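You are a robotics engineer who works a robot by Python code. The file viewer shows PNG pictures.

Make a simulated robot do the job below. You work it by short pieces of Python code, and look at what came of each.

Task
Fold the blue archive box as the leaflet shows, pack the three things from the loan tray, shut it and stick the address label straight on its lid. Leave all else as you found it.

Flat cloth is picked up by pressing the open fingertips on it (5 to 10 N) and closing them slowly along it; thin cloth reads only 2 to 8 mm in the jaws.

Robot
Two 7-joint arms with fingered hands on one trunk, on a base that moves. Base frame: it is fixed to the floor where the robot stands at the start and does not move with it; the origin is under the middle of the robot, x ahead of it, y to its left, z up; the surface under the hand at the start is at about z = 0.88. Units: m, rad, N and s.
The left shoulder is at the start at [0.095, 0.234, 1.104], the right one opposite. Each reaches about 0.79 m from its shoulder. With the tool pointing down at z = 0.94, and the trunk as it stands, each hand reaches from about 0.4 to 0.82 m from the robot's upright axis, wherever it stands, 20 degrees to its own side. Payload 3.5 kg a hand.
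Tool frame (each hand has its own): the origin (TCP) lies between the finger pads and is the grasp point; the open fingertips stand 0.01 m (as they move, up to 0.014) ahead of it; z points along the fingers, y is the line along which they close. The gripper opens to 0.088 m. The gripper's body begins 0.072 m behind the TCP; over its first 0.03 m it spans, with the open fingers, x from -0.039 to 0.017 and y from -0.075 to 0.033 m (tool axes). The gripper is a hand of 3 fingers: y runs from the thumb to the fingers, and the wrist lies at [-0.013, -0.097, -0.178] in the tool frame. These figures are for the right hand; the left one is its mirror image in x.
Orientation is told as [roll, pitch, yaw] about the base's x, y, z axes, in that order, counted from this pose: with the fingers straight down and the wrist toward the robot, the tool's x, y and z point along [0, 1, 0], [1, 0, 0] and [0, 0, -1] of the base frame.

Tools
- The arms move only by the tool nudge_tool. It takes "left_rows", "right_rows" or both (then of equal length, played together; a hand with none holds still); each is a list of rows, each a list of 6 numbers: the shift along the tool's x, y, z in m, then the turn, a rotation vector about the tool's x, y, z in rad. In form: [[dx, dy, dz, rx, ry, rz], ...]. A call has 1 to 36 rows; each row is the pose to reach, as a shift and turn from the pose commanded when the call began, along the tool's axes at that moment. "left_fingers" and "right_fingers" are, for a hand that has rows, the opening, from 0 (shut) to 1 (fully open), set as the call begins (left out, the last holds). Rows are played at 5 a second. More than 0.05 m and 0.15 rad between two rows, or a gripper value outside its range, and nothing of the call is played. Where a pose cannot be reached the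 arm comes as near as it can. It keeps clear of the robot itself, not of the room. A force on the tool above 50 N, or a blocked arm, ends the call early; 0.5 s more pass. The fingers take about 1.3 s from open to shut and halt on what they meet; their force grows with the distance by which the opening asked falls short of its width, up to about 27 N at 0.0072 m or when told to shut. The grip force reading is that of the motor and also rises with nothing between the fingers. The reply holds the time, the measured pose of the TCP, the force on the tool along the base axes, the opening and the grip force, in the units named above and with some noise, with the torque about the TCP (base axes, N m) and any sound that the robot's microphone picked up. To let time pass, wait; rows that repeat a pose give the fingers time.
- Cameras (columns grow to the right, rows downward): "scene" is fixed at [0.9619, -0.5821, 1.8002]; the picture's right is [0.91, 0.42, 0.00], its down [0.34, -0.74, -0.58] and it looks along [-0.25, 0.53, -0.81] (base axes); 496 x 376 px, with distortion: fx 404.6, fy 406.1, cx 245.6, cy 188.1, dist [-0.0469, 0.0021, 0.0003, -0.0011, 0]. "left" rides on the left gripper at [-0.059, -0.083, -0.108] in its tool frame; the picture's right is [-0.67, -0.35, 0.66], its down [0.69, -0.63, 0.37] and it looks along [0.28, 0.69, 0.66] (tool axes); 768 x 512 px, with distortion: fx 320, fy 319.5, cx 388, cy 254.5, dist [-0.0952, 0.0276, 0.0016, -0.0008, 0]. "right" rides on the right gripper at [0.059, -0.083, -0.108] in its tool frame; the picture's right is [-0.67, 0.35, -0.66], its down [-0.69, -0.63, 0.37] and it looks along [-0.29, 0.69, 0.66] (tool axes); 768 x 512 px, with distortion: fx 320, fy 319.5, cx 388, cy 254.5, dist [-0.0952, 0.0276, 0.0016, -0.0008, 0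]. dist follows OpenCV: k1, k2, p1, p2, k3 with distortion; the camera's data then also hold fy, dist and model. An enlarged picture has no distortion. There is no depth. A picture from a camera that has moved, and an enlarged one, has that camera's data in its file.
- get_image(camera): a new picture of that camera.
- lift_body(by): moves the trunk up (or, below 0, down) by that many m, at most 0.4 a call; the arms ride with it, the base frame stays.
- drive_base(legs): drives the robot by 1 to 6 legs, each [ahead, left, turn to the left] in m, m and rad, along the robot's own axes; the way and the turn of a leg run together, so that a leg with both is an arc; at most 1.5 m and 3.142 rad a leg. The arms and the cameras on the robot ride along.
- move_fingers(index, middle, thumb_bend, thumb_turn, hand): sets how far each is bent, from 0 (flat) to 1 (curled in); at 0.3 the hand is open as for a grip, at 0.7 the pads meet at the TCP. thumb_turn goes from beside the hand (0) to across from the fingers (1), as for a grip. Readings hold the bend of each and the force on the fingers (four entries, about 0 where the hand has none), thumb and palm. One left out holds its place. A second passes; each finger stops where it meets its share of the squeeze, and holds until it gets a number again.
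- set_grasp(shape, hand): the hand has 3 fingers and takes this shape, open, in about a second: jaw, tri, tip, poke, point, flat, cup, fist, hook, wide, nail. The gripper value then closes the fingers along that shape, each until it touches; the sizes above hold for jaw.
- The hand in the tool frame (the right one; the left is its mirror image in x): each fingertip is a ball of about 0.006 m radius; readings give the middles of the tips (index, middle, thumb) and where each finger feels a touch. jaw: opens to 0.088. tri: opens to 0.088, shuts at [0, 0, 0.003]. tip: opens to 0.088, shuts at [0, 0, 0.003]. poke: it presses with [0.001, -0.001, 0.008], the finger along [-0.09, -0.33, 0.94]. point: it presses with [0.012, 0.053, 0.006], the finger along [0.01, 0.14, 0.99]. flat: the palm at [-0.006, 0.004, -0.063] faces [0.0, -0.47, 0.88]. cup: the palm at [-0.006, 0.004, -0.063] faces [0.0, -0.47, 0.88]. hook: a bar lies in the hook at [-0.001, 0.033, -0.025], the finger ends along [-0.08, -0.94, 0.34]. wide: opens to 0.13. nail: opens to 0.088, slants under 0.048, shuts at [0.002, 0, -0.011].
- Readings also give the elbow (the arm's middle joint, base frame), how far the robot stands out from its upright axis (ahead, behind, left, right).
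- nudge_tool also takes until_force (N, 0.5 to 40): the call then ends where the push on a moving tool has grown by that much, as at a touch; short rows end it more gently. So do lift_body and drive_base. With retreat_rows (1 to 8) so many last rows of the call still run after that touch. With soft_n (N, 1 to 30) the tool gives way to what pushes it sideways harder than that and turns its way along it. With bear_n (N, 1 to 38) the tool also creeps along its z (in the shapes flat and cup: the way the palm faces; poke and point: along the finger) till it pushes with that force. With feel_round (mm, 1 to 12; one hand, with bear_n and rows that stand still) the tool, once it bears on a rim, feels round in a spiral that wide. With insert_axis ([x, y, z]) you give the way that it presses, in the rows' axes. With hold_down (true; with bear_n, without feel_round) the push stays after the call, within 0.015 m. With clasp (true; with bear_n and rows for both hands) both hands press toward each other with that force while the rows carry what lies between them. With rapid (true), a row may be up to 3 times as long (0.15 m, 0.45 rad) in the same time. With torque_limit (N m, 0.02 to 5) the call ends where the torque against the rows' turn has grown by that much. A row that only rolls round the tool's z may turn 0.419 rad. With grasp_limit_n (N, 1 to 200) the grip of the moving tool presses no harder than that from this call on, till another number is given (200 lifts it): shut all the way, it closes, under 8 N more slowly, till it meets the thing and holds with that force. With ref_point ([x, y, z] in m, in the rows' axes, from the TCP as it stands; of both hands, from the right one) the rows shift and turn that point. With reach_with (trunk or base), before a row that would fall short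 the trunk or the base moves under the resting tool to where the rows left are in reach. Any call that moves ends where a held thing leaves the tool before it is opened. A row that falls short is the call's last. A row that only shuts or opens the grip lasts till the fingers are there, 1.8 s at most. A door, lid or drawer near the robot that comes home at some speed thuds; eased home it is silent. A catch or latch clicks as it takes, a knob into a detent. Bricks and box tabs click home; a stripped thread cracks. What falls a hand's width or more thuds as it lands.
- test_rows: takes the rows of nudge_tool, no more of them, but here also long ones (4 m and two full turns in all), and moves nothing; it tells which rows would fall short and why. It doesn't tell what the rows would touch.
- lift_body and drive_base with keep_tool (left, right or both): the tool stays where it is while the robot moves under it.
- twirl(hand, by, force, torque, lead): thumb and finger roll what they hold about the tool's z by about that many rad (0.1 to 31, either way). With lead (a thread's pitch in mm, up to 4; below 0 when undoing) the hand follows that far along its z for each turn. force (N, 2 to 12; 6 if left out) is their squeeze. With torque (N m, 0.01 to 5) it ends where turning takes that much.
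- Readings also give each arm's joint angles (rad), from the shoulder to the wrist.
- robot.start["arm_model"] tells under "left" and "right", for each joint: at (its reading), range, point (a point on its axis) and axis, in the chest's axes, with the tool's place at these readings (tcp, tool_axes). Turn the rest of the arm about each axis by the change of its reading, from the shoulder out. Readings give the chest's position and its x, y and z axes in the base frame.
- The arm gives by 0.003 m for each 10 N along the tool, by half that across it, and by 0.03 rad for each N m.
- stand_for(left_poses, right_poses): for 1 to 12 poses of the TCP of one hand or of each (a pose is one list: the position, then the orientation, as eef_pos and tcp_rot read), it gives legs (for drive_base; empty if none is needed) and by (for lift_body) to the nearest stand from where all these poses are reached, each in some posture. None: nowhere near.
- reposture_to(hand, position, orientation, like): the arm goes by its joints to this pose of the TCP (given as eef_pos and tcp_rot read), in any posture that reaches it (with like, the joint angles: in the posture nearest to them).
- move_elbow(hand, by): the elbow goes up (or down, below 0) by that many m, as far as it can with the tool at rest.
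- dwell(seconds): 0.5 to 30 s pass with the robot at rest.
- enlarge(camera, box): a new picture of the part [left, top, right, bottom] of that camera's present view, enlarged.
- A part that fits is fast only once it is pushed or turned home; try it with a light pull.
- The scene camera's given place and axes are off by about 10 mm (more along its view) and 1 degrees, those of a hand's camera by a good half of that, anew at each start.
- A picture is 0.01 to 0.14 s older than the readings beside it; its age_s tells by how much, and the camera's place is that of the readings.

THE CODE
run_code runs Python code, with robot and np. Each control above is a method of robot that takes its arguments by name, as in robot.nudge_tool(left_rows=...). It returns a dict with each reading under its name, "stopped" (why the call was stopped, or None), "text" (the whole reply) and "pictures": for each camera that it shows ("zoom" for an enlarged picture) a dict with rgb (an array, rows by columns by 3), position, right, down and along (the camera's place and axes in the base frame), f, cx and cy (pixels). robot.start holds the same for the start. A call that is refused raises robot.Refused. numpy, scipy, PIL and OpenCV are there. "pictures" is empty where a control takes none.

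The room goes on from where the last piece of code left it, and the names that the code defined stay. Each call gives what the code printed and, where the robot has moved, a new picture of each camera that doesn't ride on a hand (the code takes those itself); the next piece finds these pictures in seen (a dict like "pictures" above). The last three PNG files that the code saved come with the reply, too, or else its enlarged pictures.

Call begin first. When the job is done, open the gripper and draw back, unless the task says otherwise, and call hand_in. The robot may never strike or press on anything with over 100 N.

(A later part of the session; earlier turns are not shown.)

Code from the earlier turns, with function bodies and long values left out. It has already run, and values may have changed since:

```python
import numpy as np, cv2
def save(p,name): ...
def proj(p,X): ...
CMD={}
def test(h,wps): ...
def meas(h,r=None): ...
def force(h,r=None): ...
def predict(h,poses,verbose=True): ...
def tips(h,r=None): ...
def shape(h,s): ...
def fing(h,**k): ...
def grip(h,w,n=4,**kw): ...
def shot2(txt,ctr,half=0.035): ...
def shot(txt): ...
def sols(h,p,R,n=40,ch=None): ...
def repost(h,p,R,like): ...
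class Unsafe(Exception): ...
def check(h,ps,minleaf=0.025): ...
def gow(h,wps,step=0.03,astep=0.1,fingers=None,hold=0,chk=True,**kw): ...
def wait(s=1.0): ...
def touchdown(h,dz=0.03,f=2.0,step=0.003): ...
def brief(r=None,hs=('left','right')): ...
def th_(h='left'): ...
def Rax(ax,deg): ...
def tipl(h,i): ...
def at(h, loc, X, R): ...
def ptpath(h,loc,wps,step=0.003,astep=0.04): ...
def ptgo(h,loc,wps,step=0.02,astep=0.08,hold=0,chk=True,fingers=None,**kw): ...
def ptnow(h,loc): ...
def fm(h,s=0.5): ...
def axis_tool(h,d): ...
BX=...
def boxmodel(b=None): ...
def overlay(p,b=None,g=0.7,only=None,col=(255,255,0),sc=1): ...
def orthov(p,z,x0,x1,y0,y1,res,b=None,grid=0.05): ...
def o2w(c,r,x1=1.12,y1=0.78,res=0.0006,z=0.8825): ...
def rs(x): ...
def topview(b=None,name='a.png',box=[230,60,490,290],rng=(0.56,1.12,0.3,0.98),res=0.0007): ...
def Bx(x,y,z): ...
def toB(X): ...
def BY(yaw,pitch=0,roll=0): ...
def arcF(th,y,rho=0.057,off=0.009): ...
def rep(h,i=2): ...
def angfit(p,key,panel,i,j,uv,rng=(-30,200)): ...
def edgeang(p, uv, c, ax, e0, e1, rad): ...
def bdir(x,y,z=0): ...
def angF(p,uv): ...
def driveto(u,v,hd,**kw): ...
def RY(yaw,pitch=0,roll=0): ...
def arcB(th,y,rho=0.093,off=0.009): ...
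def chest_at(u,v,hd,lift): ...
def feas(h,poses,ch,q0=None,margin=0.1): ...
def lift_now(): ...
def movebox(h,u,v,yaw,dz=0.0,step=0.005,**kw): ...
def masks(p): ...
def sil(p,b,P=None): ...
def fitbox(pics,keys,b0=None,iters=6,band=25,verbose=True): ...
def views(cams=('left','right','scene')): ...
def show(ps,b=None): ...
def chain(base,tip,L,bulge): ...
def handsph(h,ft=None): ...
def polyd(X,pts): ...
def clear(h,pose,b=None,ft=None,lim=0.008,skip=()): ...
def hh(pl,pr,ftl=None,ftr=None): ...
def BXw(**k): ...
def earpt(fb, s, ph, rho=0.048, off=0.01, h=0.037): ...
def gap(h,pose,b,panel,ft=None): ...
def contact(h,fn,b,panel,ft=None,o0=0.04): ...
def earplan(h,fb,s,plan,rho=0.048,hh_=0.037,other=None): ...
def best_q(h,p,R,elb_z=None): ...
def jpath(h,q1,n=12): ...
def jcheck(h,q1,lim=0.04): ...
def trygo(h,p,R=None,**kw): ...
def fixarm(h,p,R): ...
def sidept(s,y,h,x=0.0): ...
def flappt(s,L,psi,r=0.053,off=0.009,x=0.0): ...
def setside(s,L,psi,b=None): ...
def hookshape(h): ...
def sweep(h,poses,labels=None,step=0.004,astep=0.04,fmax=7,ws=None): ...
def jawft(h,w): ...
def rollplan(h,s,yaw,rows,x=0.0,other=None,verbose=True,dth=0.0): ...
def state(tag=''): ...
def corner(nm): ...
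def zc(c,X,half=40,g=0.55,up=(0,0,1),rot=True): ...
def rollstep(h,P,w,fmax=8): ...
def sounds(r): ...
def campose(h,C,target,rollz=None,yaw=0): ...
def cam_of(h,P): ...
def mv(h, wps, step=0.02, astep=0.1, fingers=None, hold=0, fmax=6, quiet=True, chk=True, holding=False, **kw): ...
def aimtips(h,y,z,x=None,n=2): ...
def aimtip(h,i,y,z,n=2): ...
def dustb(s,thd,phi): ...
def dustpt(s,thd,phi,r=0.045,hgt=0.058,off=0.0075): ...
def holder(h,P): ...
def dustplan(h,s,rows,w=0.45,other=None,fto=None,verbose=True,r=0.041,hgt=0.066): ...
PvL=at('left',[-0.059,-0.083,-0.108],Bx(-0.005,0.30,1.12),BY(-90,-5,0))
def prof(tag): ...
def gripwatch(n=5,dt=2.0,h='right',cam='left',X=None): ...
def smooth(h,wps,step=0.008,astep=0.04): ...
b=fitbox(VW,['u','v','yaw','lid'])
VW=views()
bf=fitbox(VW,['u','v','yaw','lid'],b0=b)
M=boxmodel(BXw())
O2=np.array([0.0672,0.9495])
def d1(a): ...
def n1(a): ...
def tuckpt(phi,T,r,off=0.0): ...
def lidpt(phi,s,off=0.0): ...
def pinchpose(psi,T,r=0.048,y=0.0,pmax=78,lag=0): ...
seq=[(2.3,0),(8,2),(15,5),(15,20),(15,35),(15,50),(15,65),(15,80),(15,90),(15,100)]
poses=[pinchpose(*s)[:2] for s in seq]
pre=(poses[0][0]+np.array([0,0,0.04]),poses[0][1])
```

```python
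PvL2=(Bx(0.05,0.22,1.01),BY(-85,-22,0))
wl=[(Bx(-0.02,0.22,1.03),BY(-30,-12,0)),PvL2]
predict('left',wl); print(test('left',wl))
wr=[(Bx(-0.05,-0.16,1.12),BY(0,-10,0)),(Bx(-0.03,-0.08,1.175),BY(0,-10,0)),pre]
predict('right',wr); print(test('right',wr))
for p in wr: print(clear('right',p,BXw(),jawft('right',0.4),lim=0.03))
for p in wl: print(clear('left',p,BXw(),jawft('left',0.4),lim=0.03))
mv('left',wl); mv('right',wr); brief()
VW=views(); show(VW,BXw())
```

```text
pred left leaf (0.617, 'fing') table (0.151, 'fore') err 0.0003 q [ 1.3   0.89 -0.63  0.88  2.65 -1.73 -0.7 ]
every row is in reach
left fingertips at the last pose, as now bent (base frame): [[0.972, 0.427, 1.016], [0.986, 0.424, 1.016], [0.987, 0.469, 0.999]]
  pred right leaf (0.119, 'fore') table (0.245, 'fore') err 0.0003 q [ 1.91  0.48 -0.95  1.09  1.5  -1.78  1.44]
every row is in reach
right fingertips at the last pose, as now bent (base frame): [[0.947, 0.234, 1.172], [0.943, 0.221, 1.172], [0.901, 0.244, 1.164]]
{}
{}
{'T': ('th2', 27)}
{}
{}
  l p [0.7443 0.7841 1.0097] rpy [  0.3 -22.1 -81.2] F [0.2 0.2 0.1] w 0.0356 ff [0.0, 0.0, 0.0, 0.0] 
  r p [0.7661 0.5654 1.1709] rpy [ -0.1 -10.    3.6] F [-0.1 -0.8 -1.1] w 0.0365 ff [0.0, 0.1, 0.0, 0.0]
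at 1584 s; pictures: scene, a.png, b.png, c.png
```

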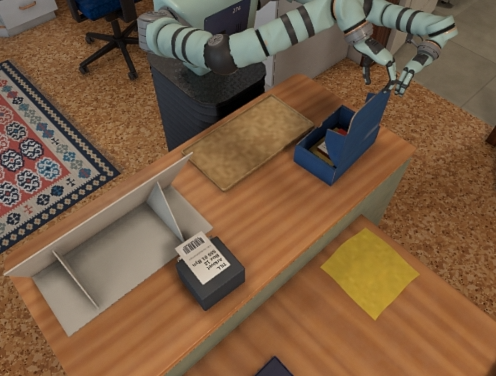

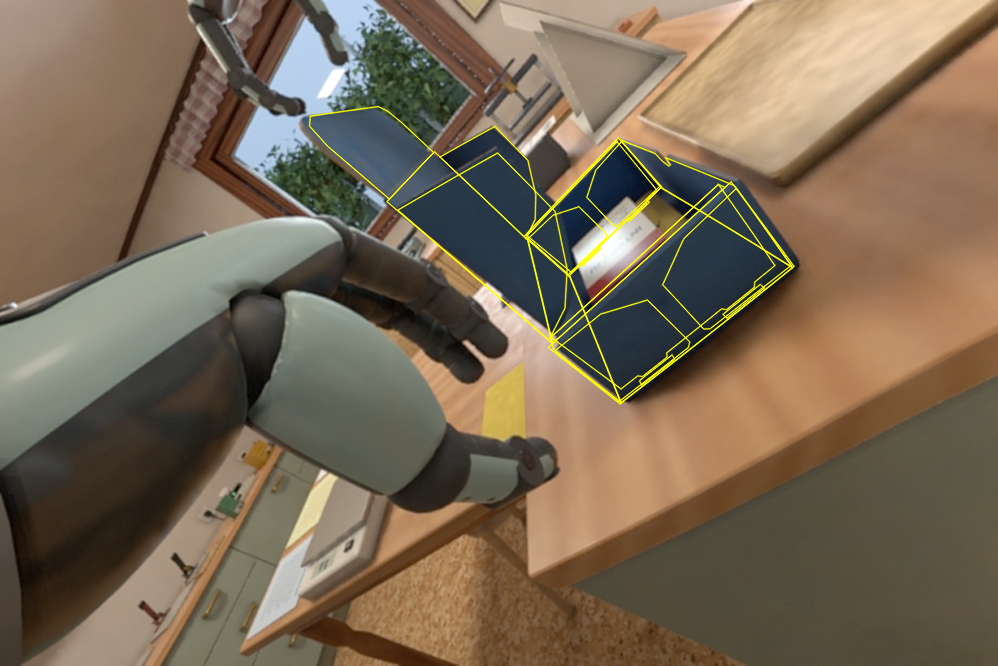

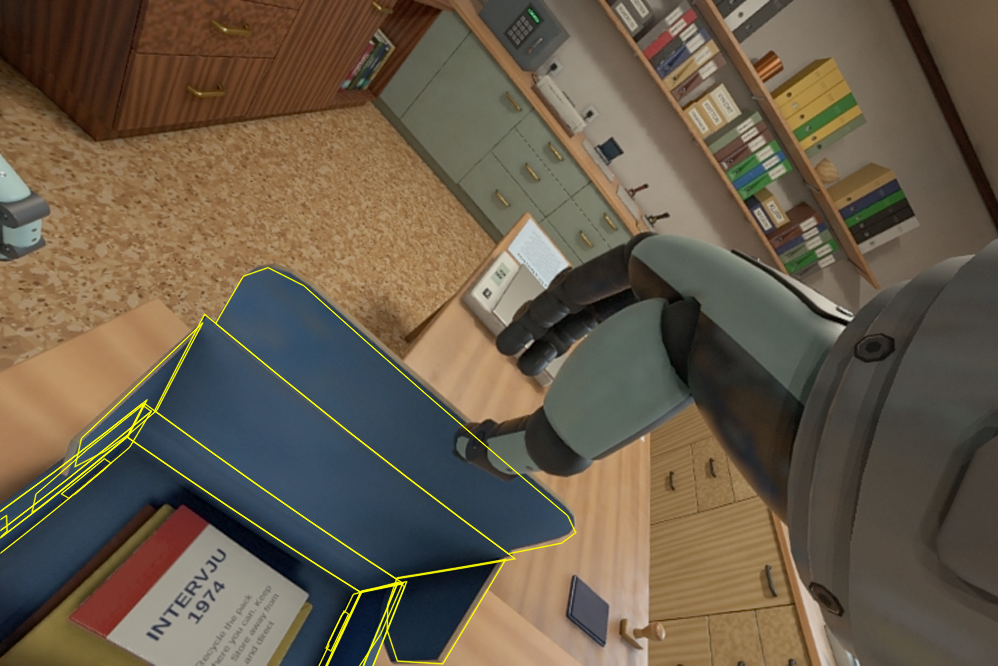

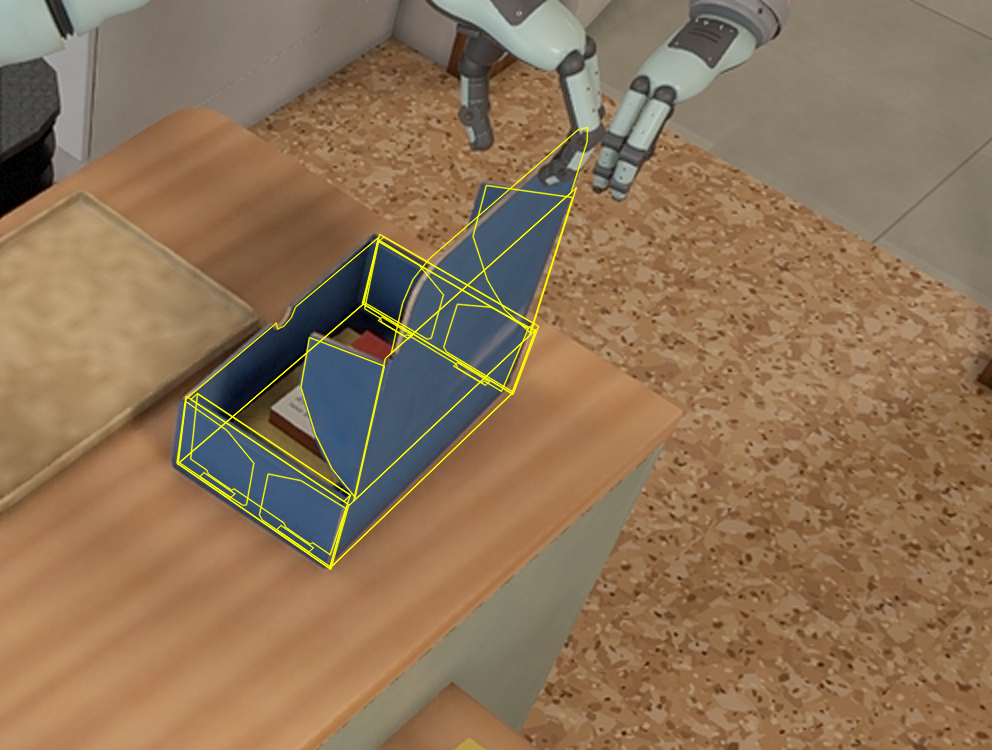

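```python
mv('right',[poses[0]],step=0.01)
r=grip('right',0.0,8,grasp_limit_n=20); brief(r,('right',))
im=zc('left',Bx(0.05,0,1.09),110)
```

```text
r p [0.7651 0.5658 1.1297] rpy [ -0.1 -10.1   3.6] F [ 0.2 -0.7  0.7] w 0.0 ff [12.2, 4.5, 16.8, 0.0]  touch [[0.7641, 0.5708, 1.126], [0.7659, 0.5576, 1.1289], [0.7618, 0.5648, 1.1265]]
  r p [0.7651 0.5658 1.1297] rpy [ -0.1 -10.1   3.6] F [ 0.2 -0.7  0.7] w 0.0 ff [12.2, 4.5, 16.8, 0.0]  touch [[0.7641, 0.5708, 1.126], [0.7659, 0.5576, 1.1289], [0.7618, 0.5648, 1.1265]]
at 1589 s; pictures: scene, 2248_zoom.png
```

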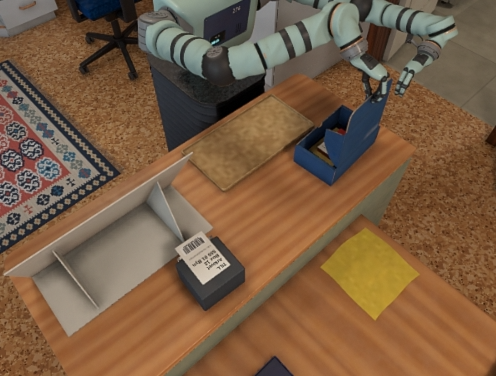

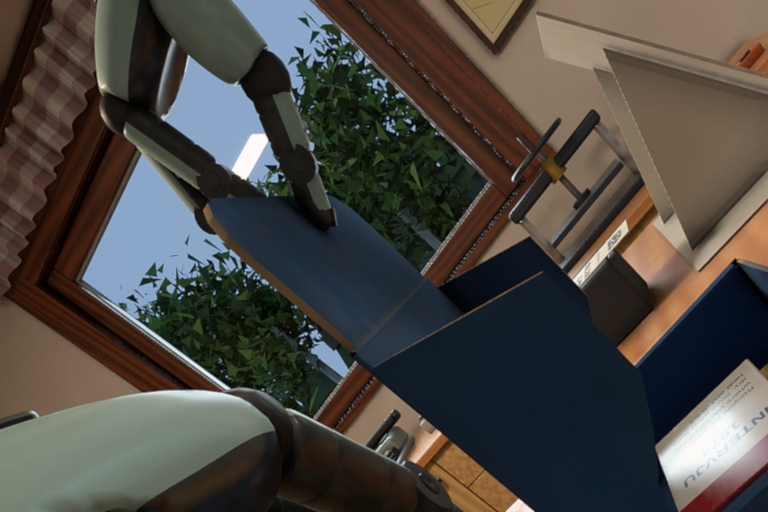

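```python
seq=[(6,1),(10,3),(15,6),(15,14),(15,22),(15,30),(15,40)]
sweep('right',[pinchpose(*s)[:2] for s in seq],labels=[str(s) for s in seq],fmax=10)
VW=views(('left','scene')); show(VW,BXw(lid=pinchpose(15,40)[2],T=40))
```

```text
(6, 1) tcp [ 4.9400e-02 -8.0000e-04  1.1292e+00] F [ 0.9  0.6 -0.3] ff [12.5, 4.6, 16.8, 0.0] w 0.0 []
(10, 3) tcp [ 0.0369 -0.0021  1.1277] F [ 1.2 -0.2  0.1] ff [12.7, 5.4, 17.4, 0.1] w 0.0 []
(15, 6) tcp [ 0.0218 -0.0017  1.1244] F [ 0.6 -1.7  1.5] ff [13.1, 5.7, 17.8, 0.1] w 0.0 []
(15, 14) tcp [ 0.0209 -0.0013  1.1255] F [ 1.7 -0.4  1.3] ff [13.5, 5.6, 18.1, 0.0] w 0.0 []
(15, 22) tcp [ 2.0500e-02 -1.0000e-03  1.1251e+00] F [-0.7 -0.9  4.3] ff [14.9, 5.6, 19.7, 0.0] w 0.0 []
(15, 30) tcp [ 2.0300e-02 -1.0000e-04  1.1231e+00] F [-1.7 -0.7  6.9] ff [15.6, 6.2, 20.8, 0.1] w 0.0 []
(15, 40) tcp [ 1.9400e-02 -1.0000e-04  1.1229e+00] F [-3.3 -0.3 10.3] ff [15.4, 8.7, 22.0, 0.0] w 0.0 []
Traceback (most recent call last):
  File "code212", line 2, in <module>
    sweep('right',[pinchpose(*s)[:2] for s in seq],labels=[str(s) for s in seq],fmax=10)
    ~~~~~^^^^^^^^^^^^^^^^^^^^^^^^^^^^^^^^^^^^^^^^^^^^^^^^^^^^^^^^^^^^^^^^^^^^^^^^^^^^^^^
  File "code84", line 10, in sweep
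    if r['stopped'] or np.linalg.norm(force(h))>fmax: raise Unsafe('sweep aborted')
                                                      ^^^^^^^^^^^^^^^^^^^^^^^^^^^^^
Unsafe: sweep aborted
at 1597 s; pictures: scene
```

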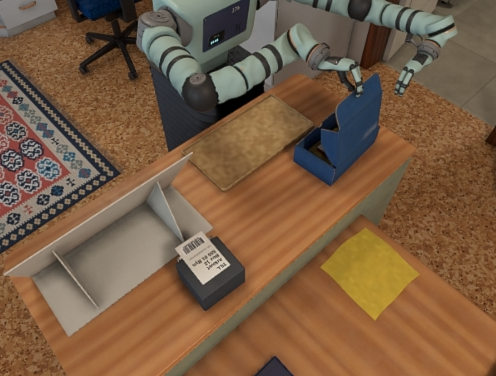

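```python
VW=views(('left','scene')); show(VW,BXw(lid=10,T=20)); brief()
im=zc('left',Bx(0.03,0,1.08),110); print(type(im))
save(im,'c.png')
```

```text
l p [0.7424 0.7856 1.0098] rpy [  0.5 -22.1 -81.3] F [ 0.5 -1.  -0.4] w 0.0356 ff [0.0, 0.1, 0.0, 0.0] 
  r p [0.7263 0.5631 1.1229] rpy [  0.1 -44.5   3.7] F [-3.3 -0.3 10.3] w 0.0 ff [15.4, 8.7, 22.0, 0.0]  touch [[0.7276, 0.5682, 1.1215], [0.7281, 0.5509, 1.1212], [0.7269, 0.5621, 1.1184]]
<class 'dict'>
at 1597 s; pictures: a.png, b.png, c.png
```

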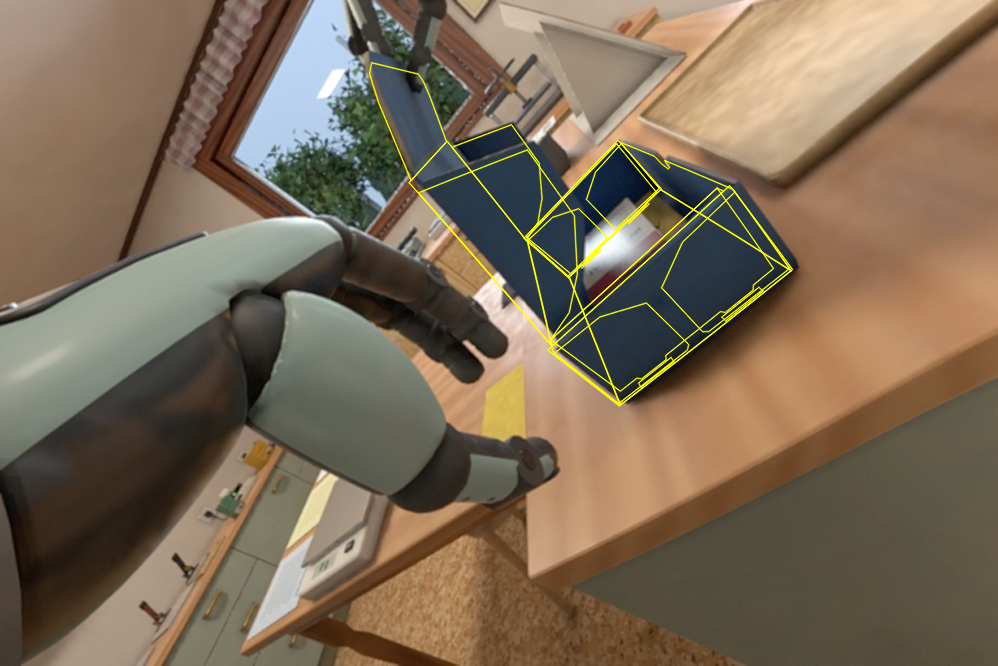

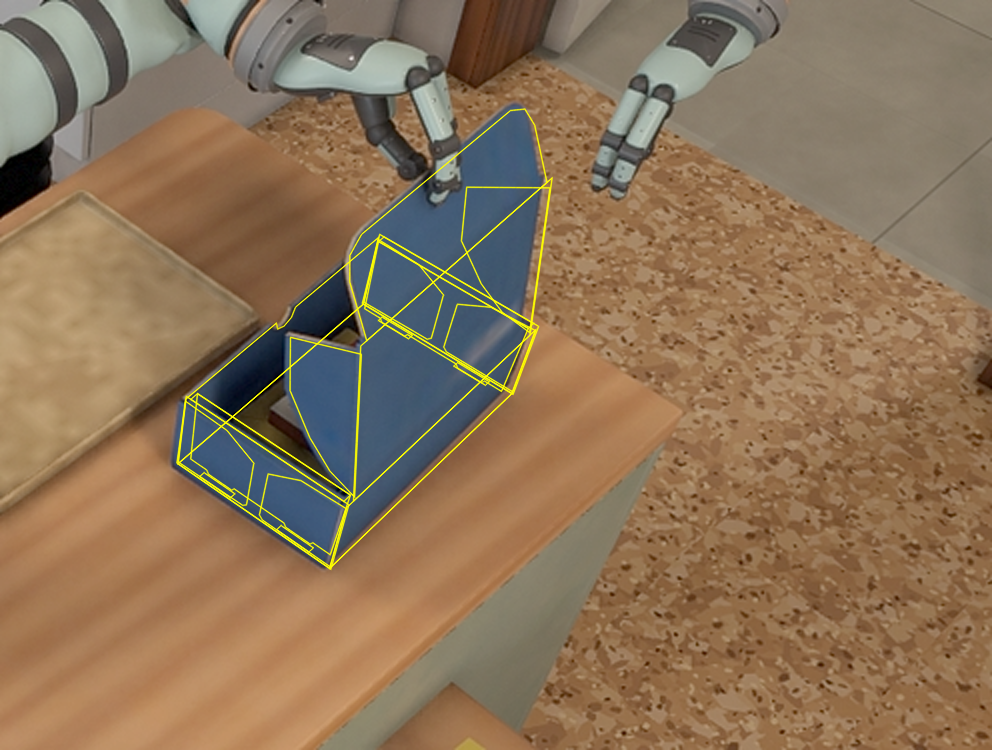

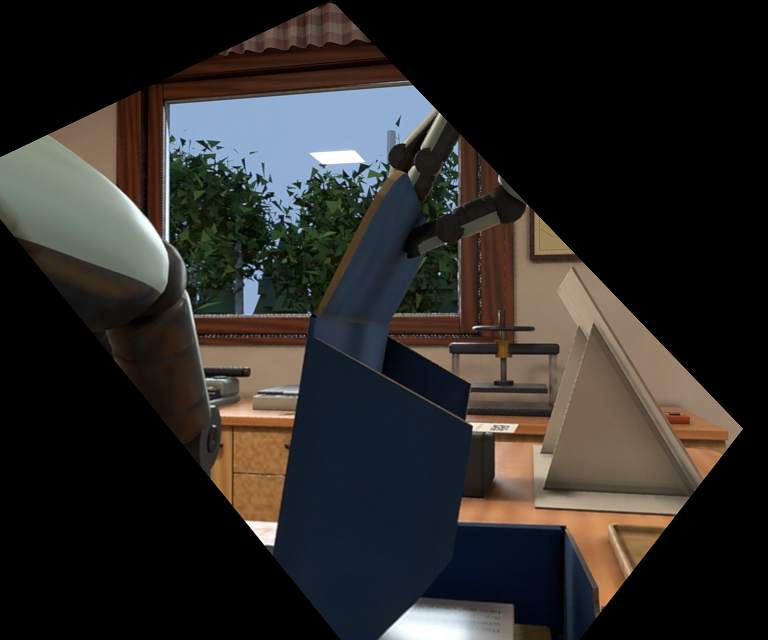

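```python
seq=[(15,46),(15,52),(15,58),(15,65),(15,72),(15,80)]
sweep('right',[pinchpose(*s)[:2] for s in seq],labels=[str(s) for s in seq],fmax=14)
VW=views(('left','scene')); show(VW,BXw(lid=pinchpose(15,80)[2],T=80))
save(zc('left',Bx(0.03,0,1.07),110),'c.png')
```

```text
(15, 46) tcp [ 1.7300e-02 -7.0000e-04  1.1182e+00] F [-1.9 -0.7 12.1] ff [15.8, 8.7, 19.9, 0.0] w 0.0 []
(15, 52) tcp [ 2.0500e-02 -7.0000e-04  1.1157e+00] F [-2.6  0.3  9.4] ff [15.6, 8.5, 19.4, 0.0] w 0.0 []
(15, 58) tcp [2.210e-02 3.000e-04 1.112e+00] F [-1.3  0.6  8.6] ff [16.9, 6.0, 17.7, 0.0] w 0.0 []
(15, 65) tcp [ 2.1900e-02 -1.0000e-04  1.1079e+00] F [-2.4 -0.5  7.2] ff [16.8, 6.0, 17.5, 0.1] w 0.0 []
(15, 72) tcp [ 2.160e-02 -2.000e-04  1.102e+00] F [-1.8 -1.1  6.6] ff [16.5, 5.9, 17.1, 0.0] w 0.0 []
(15, 80) tcp [ 2.4700e-02 -7.0000e-04  1.0959e+00] F [-1.1 -1.9  6.4] ff [15.9, 6.2, 17.1, 0.0] w 0.0 []
at 1604 s; pictures: scene, a.png, b.png, c.png
```

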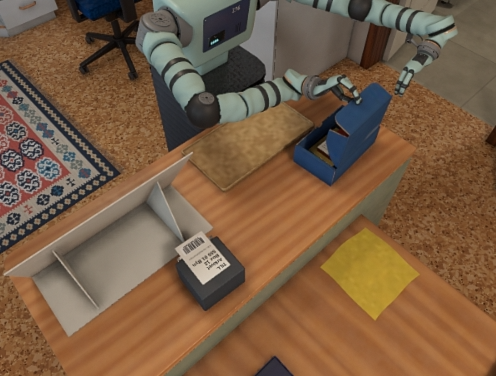

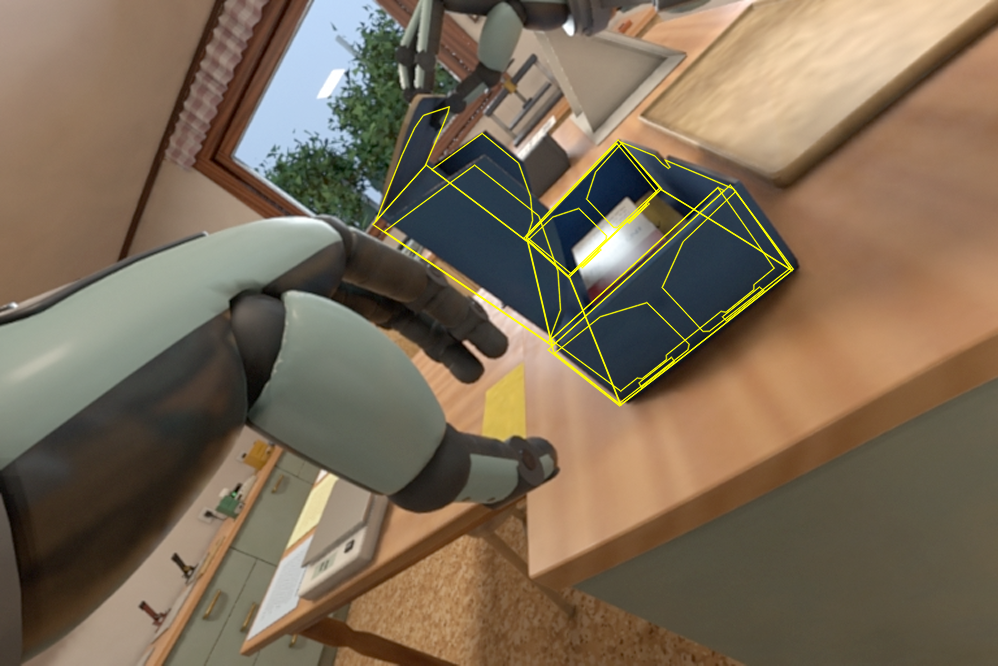

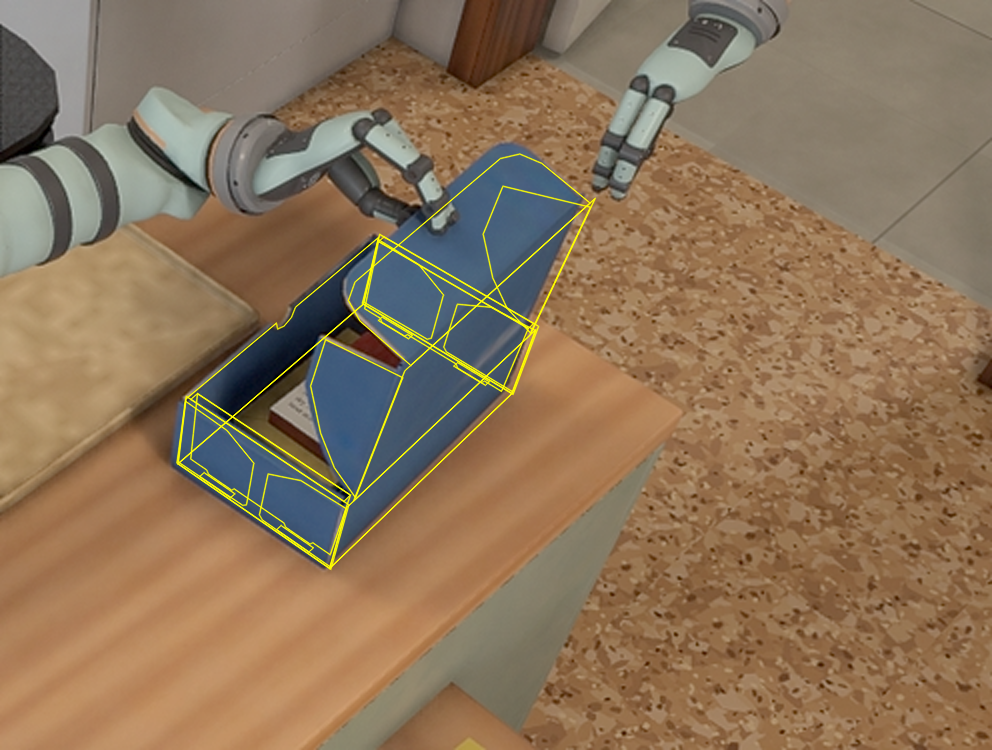

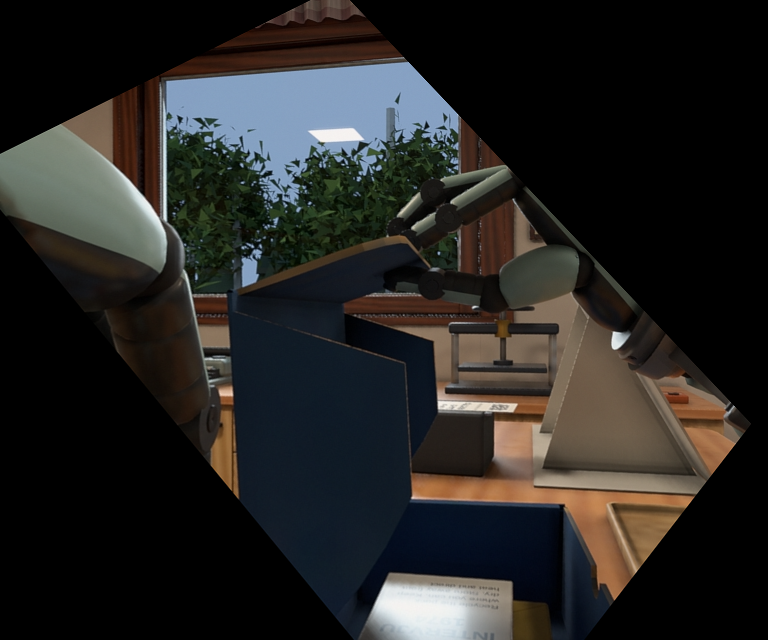

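```python
seq=[(15,87),(15,94),(15,100)]
sweep('right',[pinchpose(*s)[:2] for s in seq],labels=[str(s) for s in seq],fmax=12)
VW=views(('left','scene'))
zz=zc('left',Bx(0.035,0.05,1.06),110)
def sideview(p,y=0.0975,xr=(-0.10,0.11),zr=(0.92,1.13),s=4000,g=0.5):
    # re-project the picture onto the box's plane y=const; x to the LEFT (as seen from the left side)
    xs=np.arange(xr[1],xr[0],-1/s); zs=np.arange(zr[1],zr[0],-1/s)
    XX,ZZ=np.meshgrid(xs,zs)
    o=Bx(0,y,0); ex=Bx(1,y,0)-o
    P=o[None,:]+XX.reshape(-1,1)*ex[None,:]+ZZ.reshape(-1,1)*np.array([0,0,1.])[None,:]
    uv=np.asarray(proj(p,P)).reshape(XX.shape+(2,)).astype(np.float32)
    import cv2
    im=cv2.remap(p['rgb'],uv[...,0],uv[...,1],cv2.INTER_CUBIC)
    im=(255*(im/255.)**g).astype(np.uint8).copy()
    sideview.px=lambda X:(int(round((xr[1]-X[0])*s)),int(round((zr[1]-X[1])*s)))
    sideview.inv=lambda c,r:np.array([xr[1]-c/s,zr[1]-r/s])
    return im
def drawchain(im,phi,T,col=(255,255,0),L=0.06):
    import cv2
    pts=[O2,tuckpt(phi,T,0),tuckpt(phi,T,L)]
    for a,c in zip(pts[:-1],pts[1:]): cv2.line(im,sideview.px(a),sideview.px(c),col,1,cv2.LINE_AA)
    return im
print(type(VW), [k for k in (VW[0] if isinstance(VW,list) else VW)])
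pl=VW[0] if isinstance(VW,list) else VW['left']
im=sideview(pl); drawchain(im,-5,95); save(im,'a.png'); save(zz,'b.png')
```

```text
(15, 87) tcp [ 2.4700e-02 -7.0000e-04  1.0893e+00] F [-0.8 -0.3  6.2] ff [16.0, 6.4, 16.9, 0.1] w 0.0 []
(15, 94) tcp [ 0.0282 -0.0016  1.0855] F [-1.2 -0.4  5.8] ff [16.0, 6.4, 17.0, 0.0] w 0.0 []
(15, 100) tcp [0.0279 0.     1.0806] F [-0.9  0.1  5.4] ff [16.5, 6.5, 17.2, 0.0] w 0.0 []
<class 'list'> ['position', 'right', 'down', 'along', 'f', 'cx', 'cy', 'fy', 'dist', 'model', 'age_s', 'rgb', 'cam', 'tcp', 'raw']
at 1606 s; pictures: scene, a.png, b.png
```

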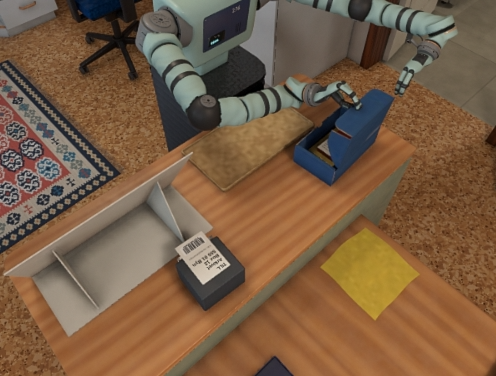

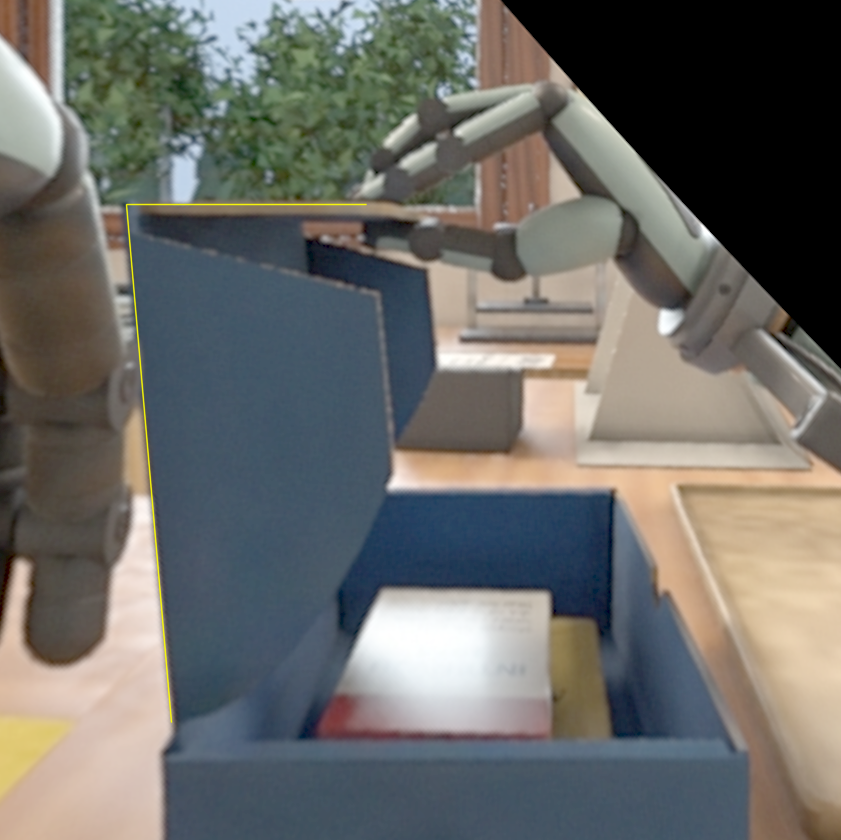

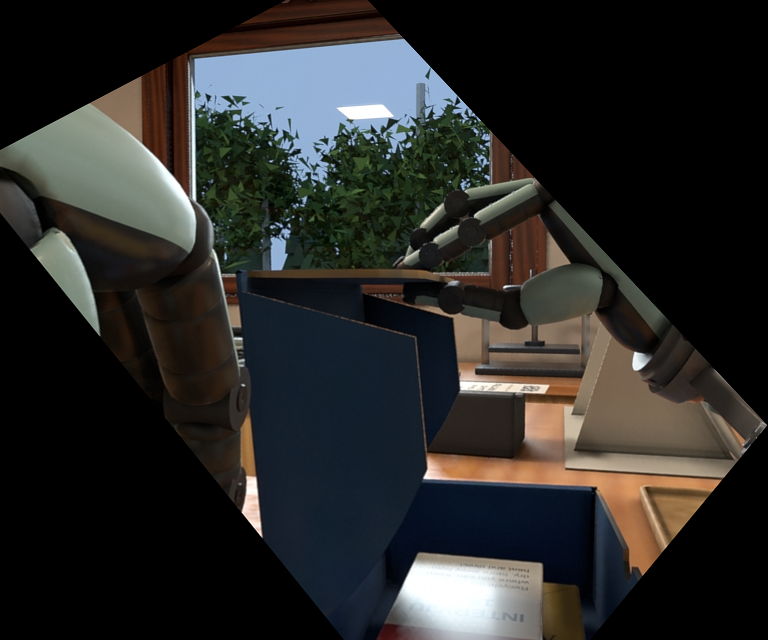

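```python
def chainfrom(X,r):
    d=np.linalg.norm(X-O2); T=np.degrees(np.arccos(np.clip((d*d-0.13**2-r*r)/(2*0.13*r),-1,1)))
    psi=np.degrees(np.arctan2(-(X-O2)[0],(X-O2)[1])); al=np.degrees(np.arcsin(r*np.sin(np.radians(T))/d))
    return psi-al,T
def cr(a,c): return a[0]*c[1]-a[1]*c[0]
def rep(h='right',r=0.0475):
    p,R=meas(h); X=toB(p+R@np.array([0,0,0.003])); X=np.array([X[0],X[2]])
    phi,T=chainfrom(X,r)
    F=force(h); ex=bdir(1,0); F2=-np.array([F@ex,F[2]])
    H=tuckpt(phi,T,0)
    print('phi %.1f T %.1f  F_on_card %s  Mt %.3f Ml %.3f'%(phi,T,F2.round(2),cr(X-H,F2),cr(X-O2,F2)))
wait(1.0); rep()
for T in [92,84,76,68,60]:
    mv('right',[pinchpose(15,T)[:2]],step=0.004,astep=0.04,fmax=12); wait(0.8); rep()
```

```text
phi -4.9 T 94.0  F_on_card [ 0.25 -5.8 ]  Mt 0.275 Ml 0.178
phi -4.4 T 88.0  F_on_card [ 0.67 -3.1 ]  Mt 0.143 Ml 0.026
phi -3.7 T 80.2  F_on_card [ 0.7 -1.5]  Mt 0.062 Ml -0.041
phi -2.9 T 73.1  F_on_card [ 0.92 -1.7 ]  Mt 0.061 Ml -0.069
phi -1.4 T 65.5  F_on_card [-1.58  0.4 ]  Mt 0.016 Ml 0.222
phi -0.4 T 59.7  F_on_card [-0.31  0.2 ]  Mt -0.001 Ml 0.041
at 1616 s; pictures: scene
```

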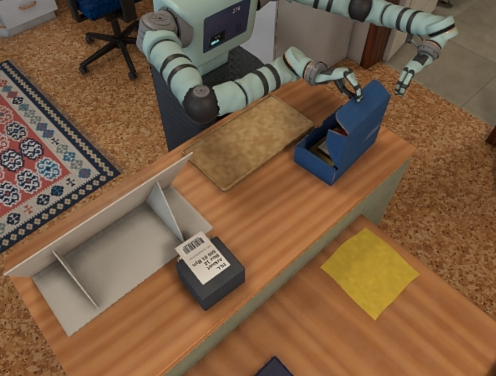

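```python
r=grip('right',0.45,7)
p,R=CMD['right']
mv('right',[(p-R[:,2]*0.04,R)],step=0.01)
VW=views(('left','scene'))
im=sideview(VW[0]); drawchain(im,0,60); save(im,'a.png')
bf=fitbox(VW,['u','v','yaw','lid','T'],b0=BXw(lid=0,T=60))
save(overlay(VW[1],bf) if False else im,'a.png')
brief()
```

```text
r p [0.7316 0.5631 1.1052] rpy [ -0.3 -59.8   4.1] F [-0.4 -0.3 -0.2] w 0.0386 ff [0.0, 0.0, 0.0, 0.0] 
{'u': 0.7061, 'v': 0.5592, 'yaw': 5.1, 'lid': 0.7, 'T': 66.7}
  l p [0.7442 0.7853 1.0114] rpy [  0.3 -22.1 -81.2] F [-0.6  1.6  0.8] w 0.0356 ff [0.0, 0.0, 0.0, 0.0] 
  r p [0.6966 0.5597 1.1258] rpy [ -0.2 -59.8   4.1] F [ 0.3  0.1 -1.2] w 0.0386 ff [0.0, 0.1, 0.1, 0.0]
at 1620 s; pictures: scene, a.png
```

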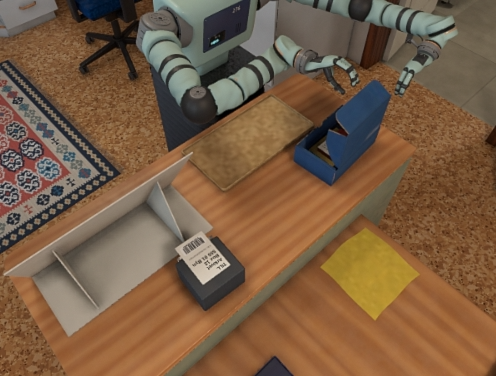

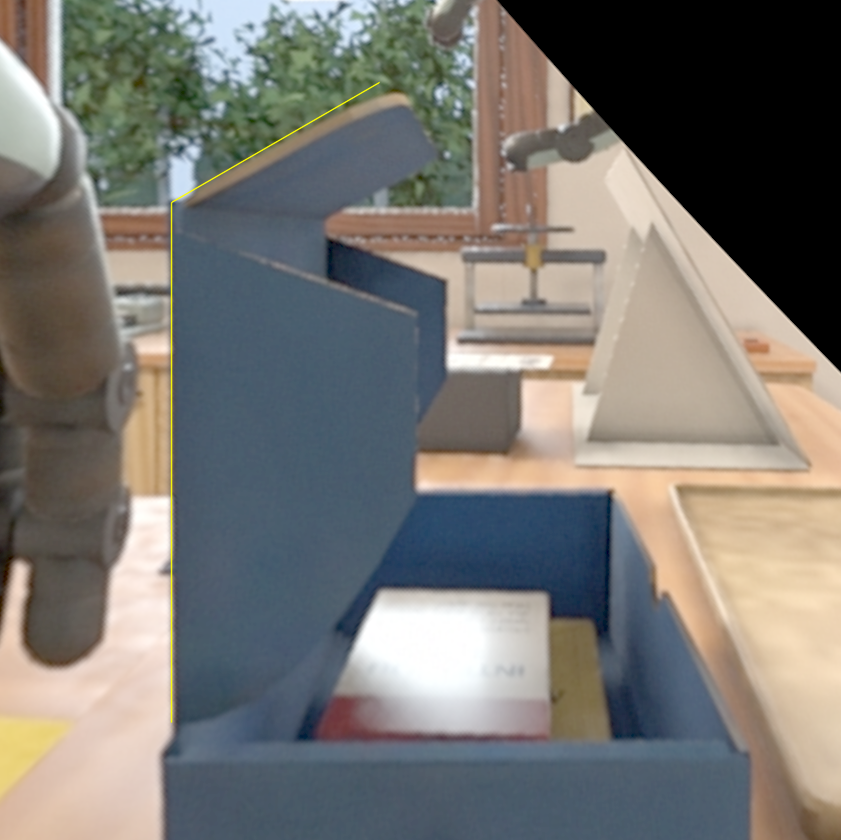

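```python
OFF=0.0015+0.006
def wedge(phi,T,a=0.057,r=0.043,y=0.0,dx=0.0,offF=OFF,offT=OFF):
    F=lidpt(phi,0.13-a,offF); Th=tuckpt(phi,T,r,offT)
    dv=F-Th; dist=np.linalg.norm(dv); pit=-np.degrees(np.arctan2(dv[1],dv[0]))
    R=BY(0,pit,0); mid=(F+Th)/2; w=(dist/2-0.0056)/0.0443
    return Bx(mid[0]+dx,y,mid[1])-R@np.array([0,0,0.0025]),R,w,pit
def fingpose(phi,a,pit,w=1.0,y=0.0,off=OFF,dx=0.0):
    F=lidpt(phi,0.13-a,off); R=BY(0,pit,0)
    return Bx(F[0]+dx,y,F[1])-R@np.array([0,0.0056+0.0443*w,0.003]),R
for phi,T in [(55,60),(55,75),(55,90),(55,104),(60,104),(66,104),(69,104)]:
    p,R,w,pit=wedge(phi,T)
    print(phi,T,toB(p).round(3),'w %.2f pit %.1f'%(w,pit),clear('right',(p,R),BXw(lid=phi,T=T),jawft('right',w),lim=0.012))
st1=[(0,0.010,12),(10,0.012,12),(20,0.018,12),(30,0.027,13),(40,0.038,15),(48,0.048,16),(55,0.057,16)]
for phi,a,pit in st1:
    p=fingpose(phi,a,pit)
    print(phi,a,toB(p[0]).round(3),clear('right',p,BXw(lid=phi,T=60),jawft('right',1.0),lim=0.012))
p0=fingpose(0,0.010,12,off=0.02)
ap=[(Bx(-0.01,0,1.16),BY(0,-25,0)),(p0[0]+np.array([0,0,0.075]),p0[1]),p0]
allp=ap+[fingpose(*s) for s in st1]+[wedge(*s)[:2] for s in [(55,75),(55,104),(69,104)]]
predict('right',allp); print(test('right',allp))
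for p in ap: print(clear('right',p,BXw(lid=0,T=60),jawft('right',1.0),lim=0.02))
```

```text
55 60 [-0.034 -0.     1.008] w 0.94 pit 9.3 {'lid': ('idx2', -2), 'T': ('th2', -1)}
55 75 [-0.032  0.     1.002] w 0.88 pit 3.0 {'lid': ('idx2', -2), 'T': ('th2', -1)}
55 90 [-0.029 -0.     0.998] w 0.80 pit -3.1 {'lid': ('idx2', -2), 'T': ('th2', -1)}
55 104 [-0.025 -0.     0.994] w 0.71 pit -8.5 {'lid': ('idx2', -2), 'T': ('th2', -1)}
60 104 [-0.029 -0.     0.986] w 0.71 pit -13.5 {'lid': ('idx2', -2), 'T': ('th2', -1)}
66 104 [-0.032 -0.     0.976] w 0.71 pit -19.5 {'F': ('th2', 8), 'lid': ('idx2', -2), 'T': ('th2', -1)}
69 104 [-0.034 -0.     0.971] w 0.71 pit -22.5 {'F': ('th2', 5), 'lid': ('idx2', -2), 'T': ('th2', -1)}
0 0.01 [0.026 0.    1.083] {'lid': ('idx2', -2), 'T': ('idx2', 2)}
10 0.012 [ 0.006 -0.     1.08 ] {'lid': ('idx2', -2), 'T': ('idx2', 4)}
20 0.018 [-0.012  0.     1.071] {'lid': ('idx2', -2), 'T': ('idx2', 9)}
30 0.027 [-0.026 -0.     1.057] {'lid': ('idx2', -2), 'T': ('th2', 10)}
40 0.038 [-0.034  0.     1.041] {'lid': ('idx2', -2), 'T': ('th2', 6)}
48 0.048 [-0.036  0.     1.027] {'lid': ('idx2', -2), 'T': ('th2', 10)}
55 0.057 [-0.035  0.     1.014] {'lid': ('idx2', -2), 'T': ('th2', 12)}
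  pred right leaf (0.094, 'fore') table (0.123, 'hand') err 0.0002 q [ 1.39  0.59 -1.11  1.9   0.95 -1.9   2.01]
every row is in reach
right fingertips at the last pose, as now bent (base frame): [[0.86, 0.263, 0.978], [0.854, 0.25, 0.978], [0.811, 0.274, 0.959]]
{}
{}
{'lid': ('idx2', 11), 'T': ('th1', 11)}
at 1620 s; pictures: scene
```

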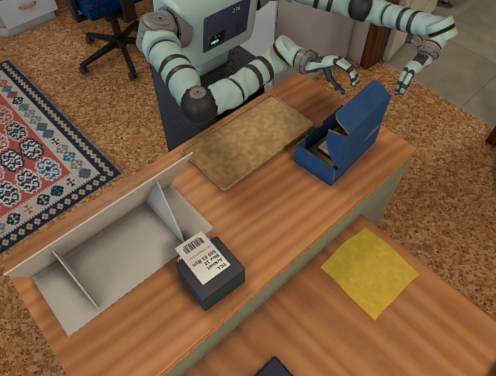

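```python
mv('right',[ap[0]],fingers=1.0)
mv('right',[ap[1]])
mv('right',[ap[2]],step=0.012)
brief(); print(tips('right'))
VW=views(('left','scene'))
im=sideview(VW[0],zr=(0.92,1.15),s=3500); drawchain(im,0,60); save(im,'a.png')
```

```text
l p [0.7443 0.7855 1.0113] rpy [  0.5 -22.1 -81.4] F [ 0.8 -0.  -0.5] w 0.0356 ff [0.1, 0.1, 0.0, 0.1] 
  r p [0.7454 0.5645 1.0831] rpy [ 0.1 12.1  3.8] F [-0.7  0.9 -0.6] w 0.0826 ff [0.0, 0.0, 0.1, 0.0] 
[[0.79255685 0.57301464 1.07147378]
 [0.79405446 0.55878457 1.06970679]
 [0.69606613 0.56153171 1.09204956]]
at 1627 s; pictures: scene, a.png
```

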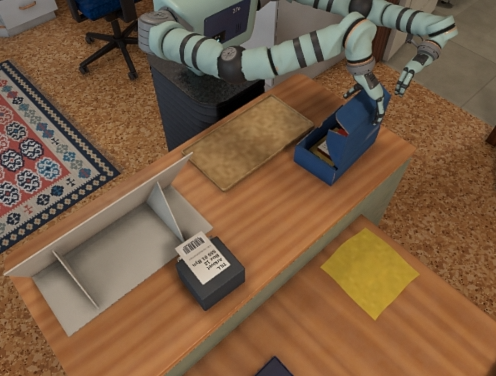

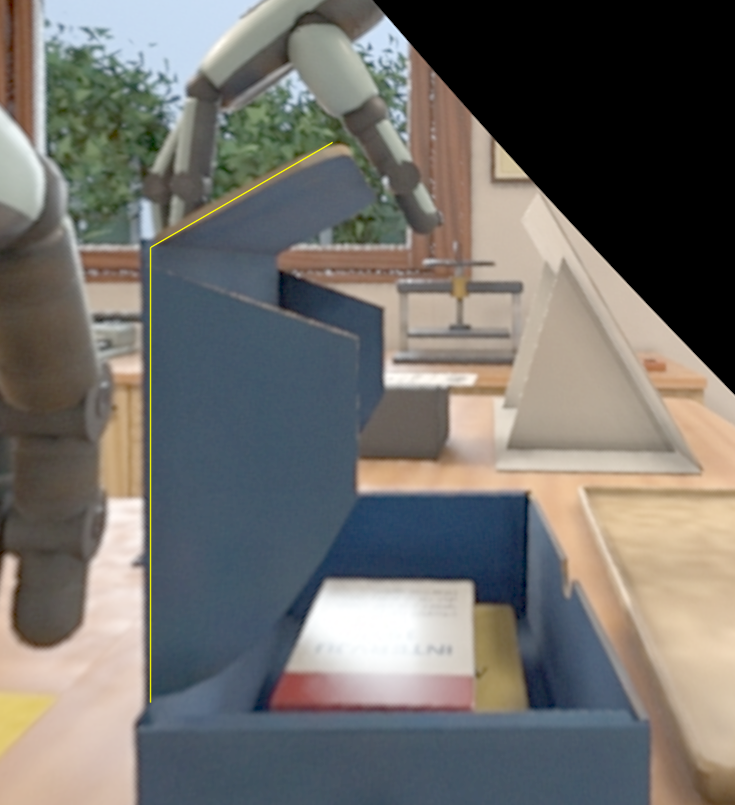

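```python
def interp1(phi):
    A=np.array(st1,float); return fingpose(phi,np.interp(phi,A[:,0],A[:,1]),np.interp(phi,A[:,0],A[:,2]))
ph=[0,8,16,24,32,40]
sweep('right',[interp1(x) for x in ph],labels=[str(x) for x in ph],fmax=7)
VW=views()
im=sideview(VW[0],zr=(0.88,1.13),s=3500); drawchain(im,40,60)
show(VW,BXw(lid=40,T=60)); save(im,'a.png')
```

```text
0 tcp [ 2.6300e-02 -3.0000e-04  1.0821e+00] F [0.5 0.2 0.2] ff [0.5, 0.0, 0.1, 0.0] w 0.0832 []
8 tcp [ 7.9000e-03 -1.0000e-03  1.0809e+00] F [ 0.7 -0.4 -0.7] ff [1.0, 0.2, 0.1, 0.0] w 0.0829 []
16 tcp [-4.9000e-03 -5.0000e-04  1.0749e+00] F [1.1 0.8 0.7] ff [1.2, 0.0, 0.0, 0.1] w 0.082 []
24 tcp [-0.0186 -0.0014  1.0648] F [1.6 0.3 2.5] ff [1.7, 0.4, 0.0, 0.0] w 0.0821 []
32 tcp [-0.0286 -0.0011  1.0544] F [1.7 0.7 1.3] ff [0.8, 1.2, 0.0, 0.0] w 0.0817 []
40 tcp [-3.3100e-02 -2.0000e-04  1.0426e+00] F [ 1.1 -0.3  3.5] ff [0.2, 2.6, 1.0, 0.0] w 0.0863 []
at 1637 s; pictures: scene, b.png, c.png, a.png
```

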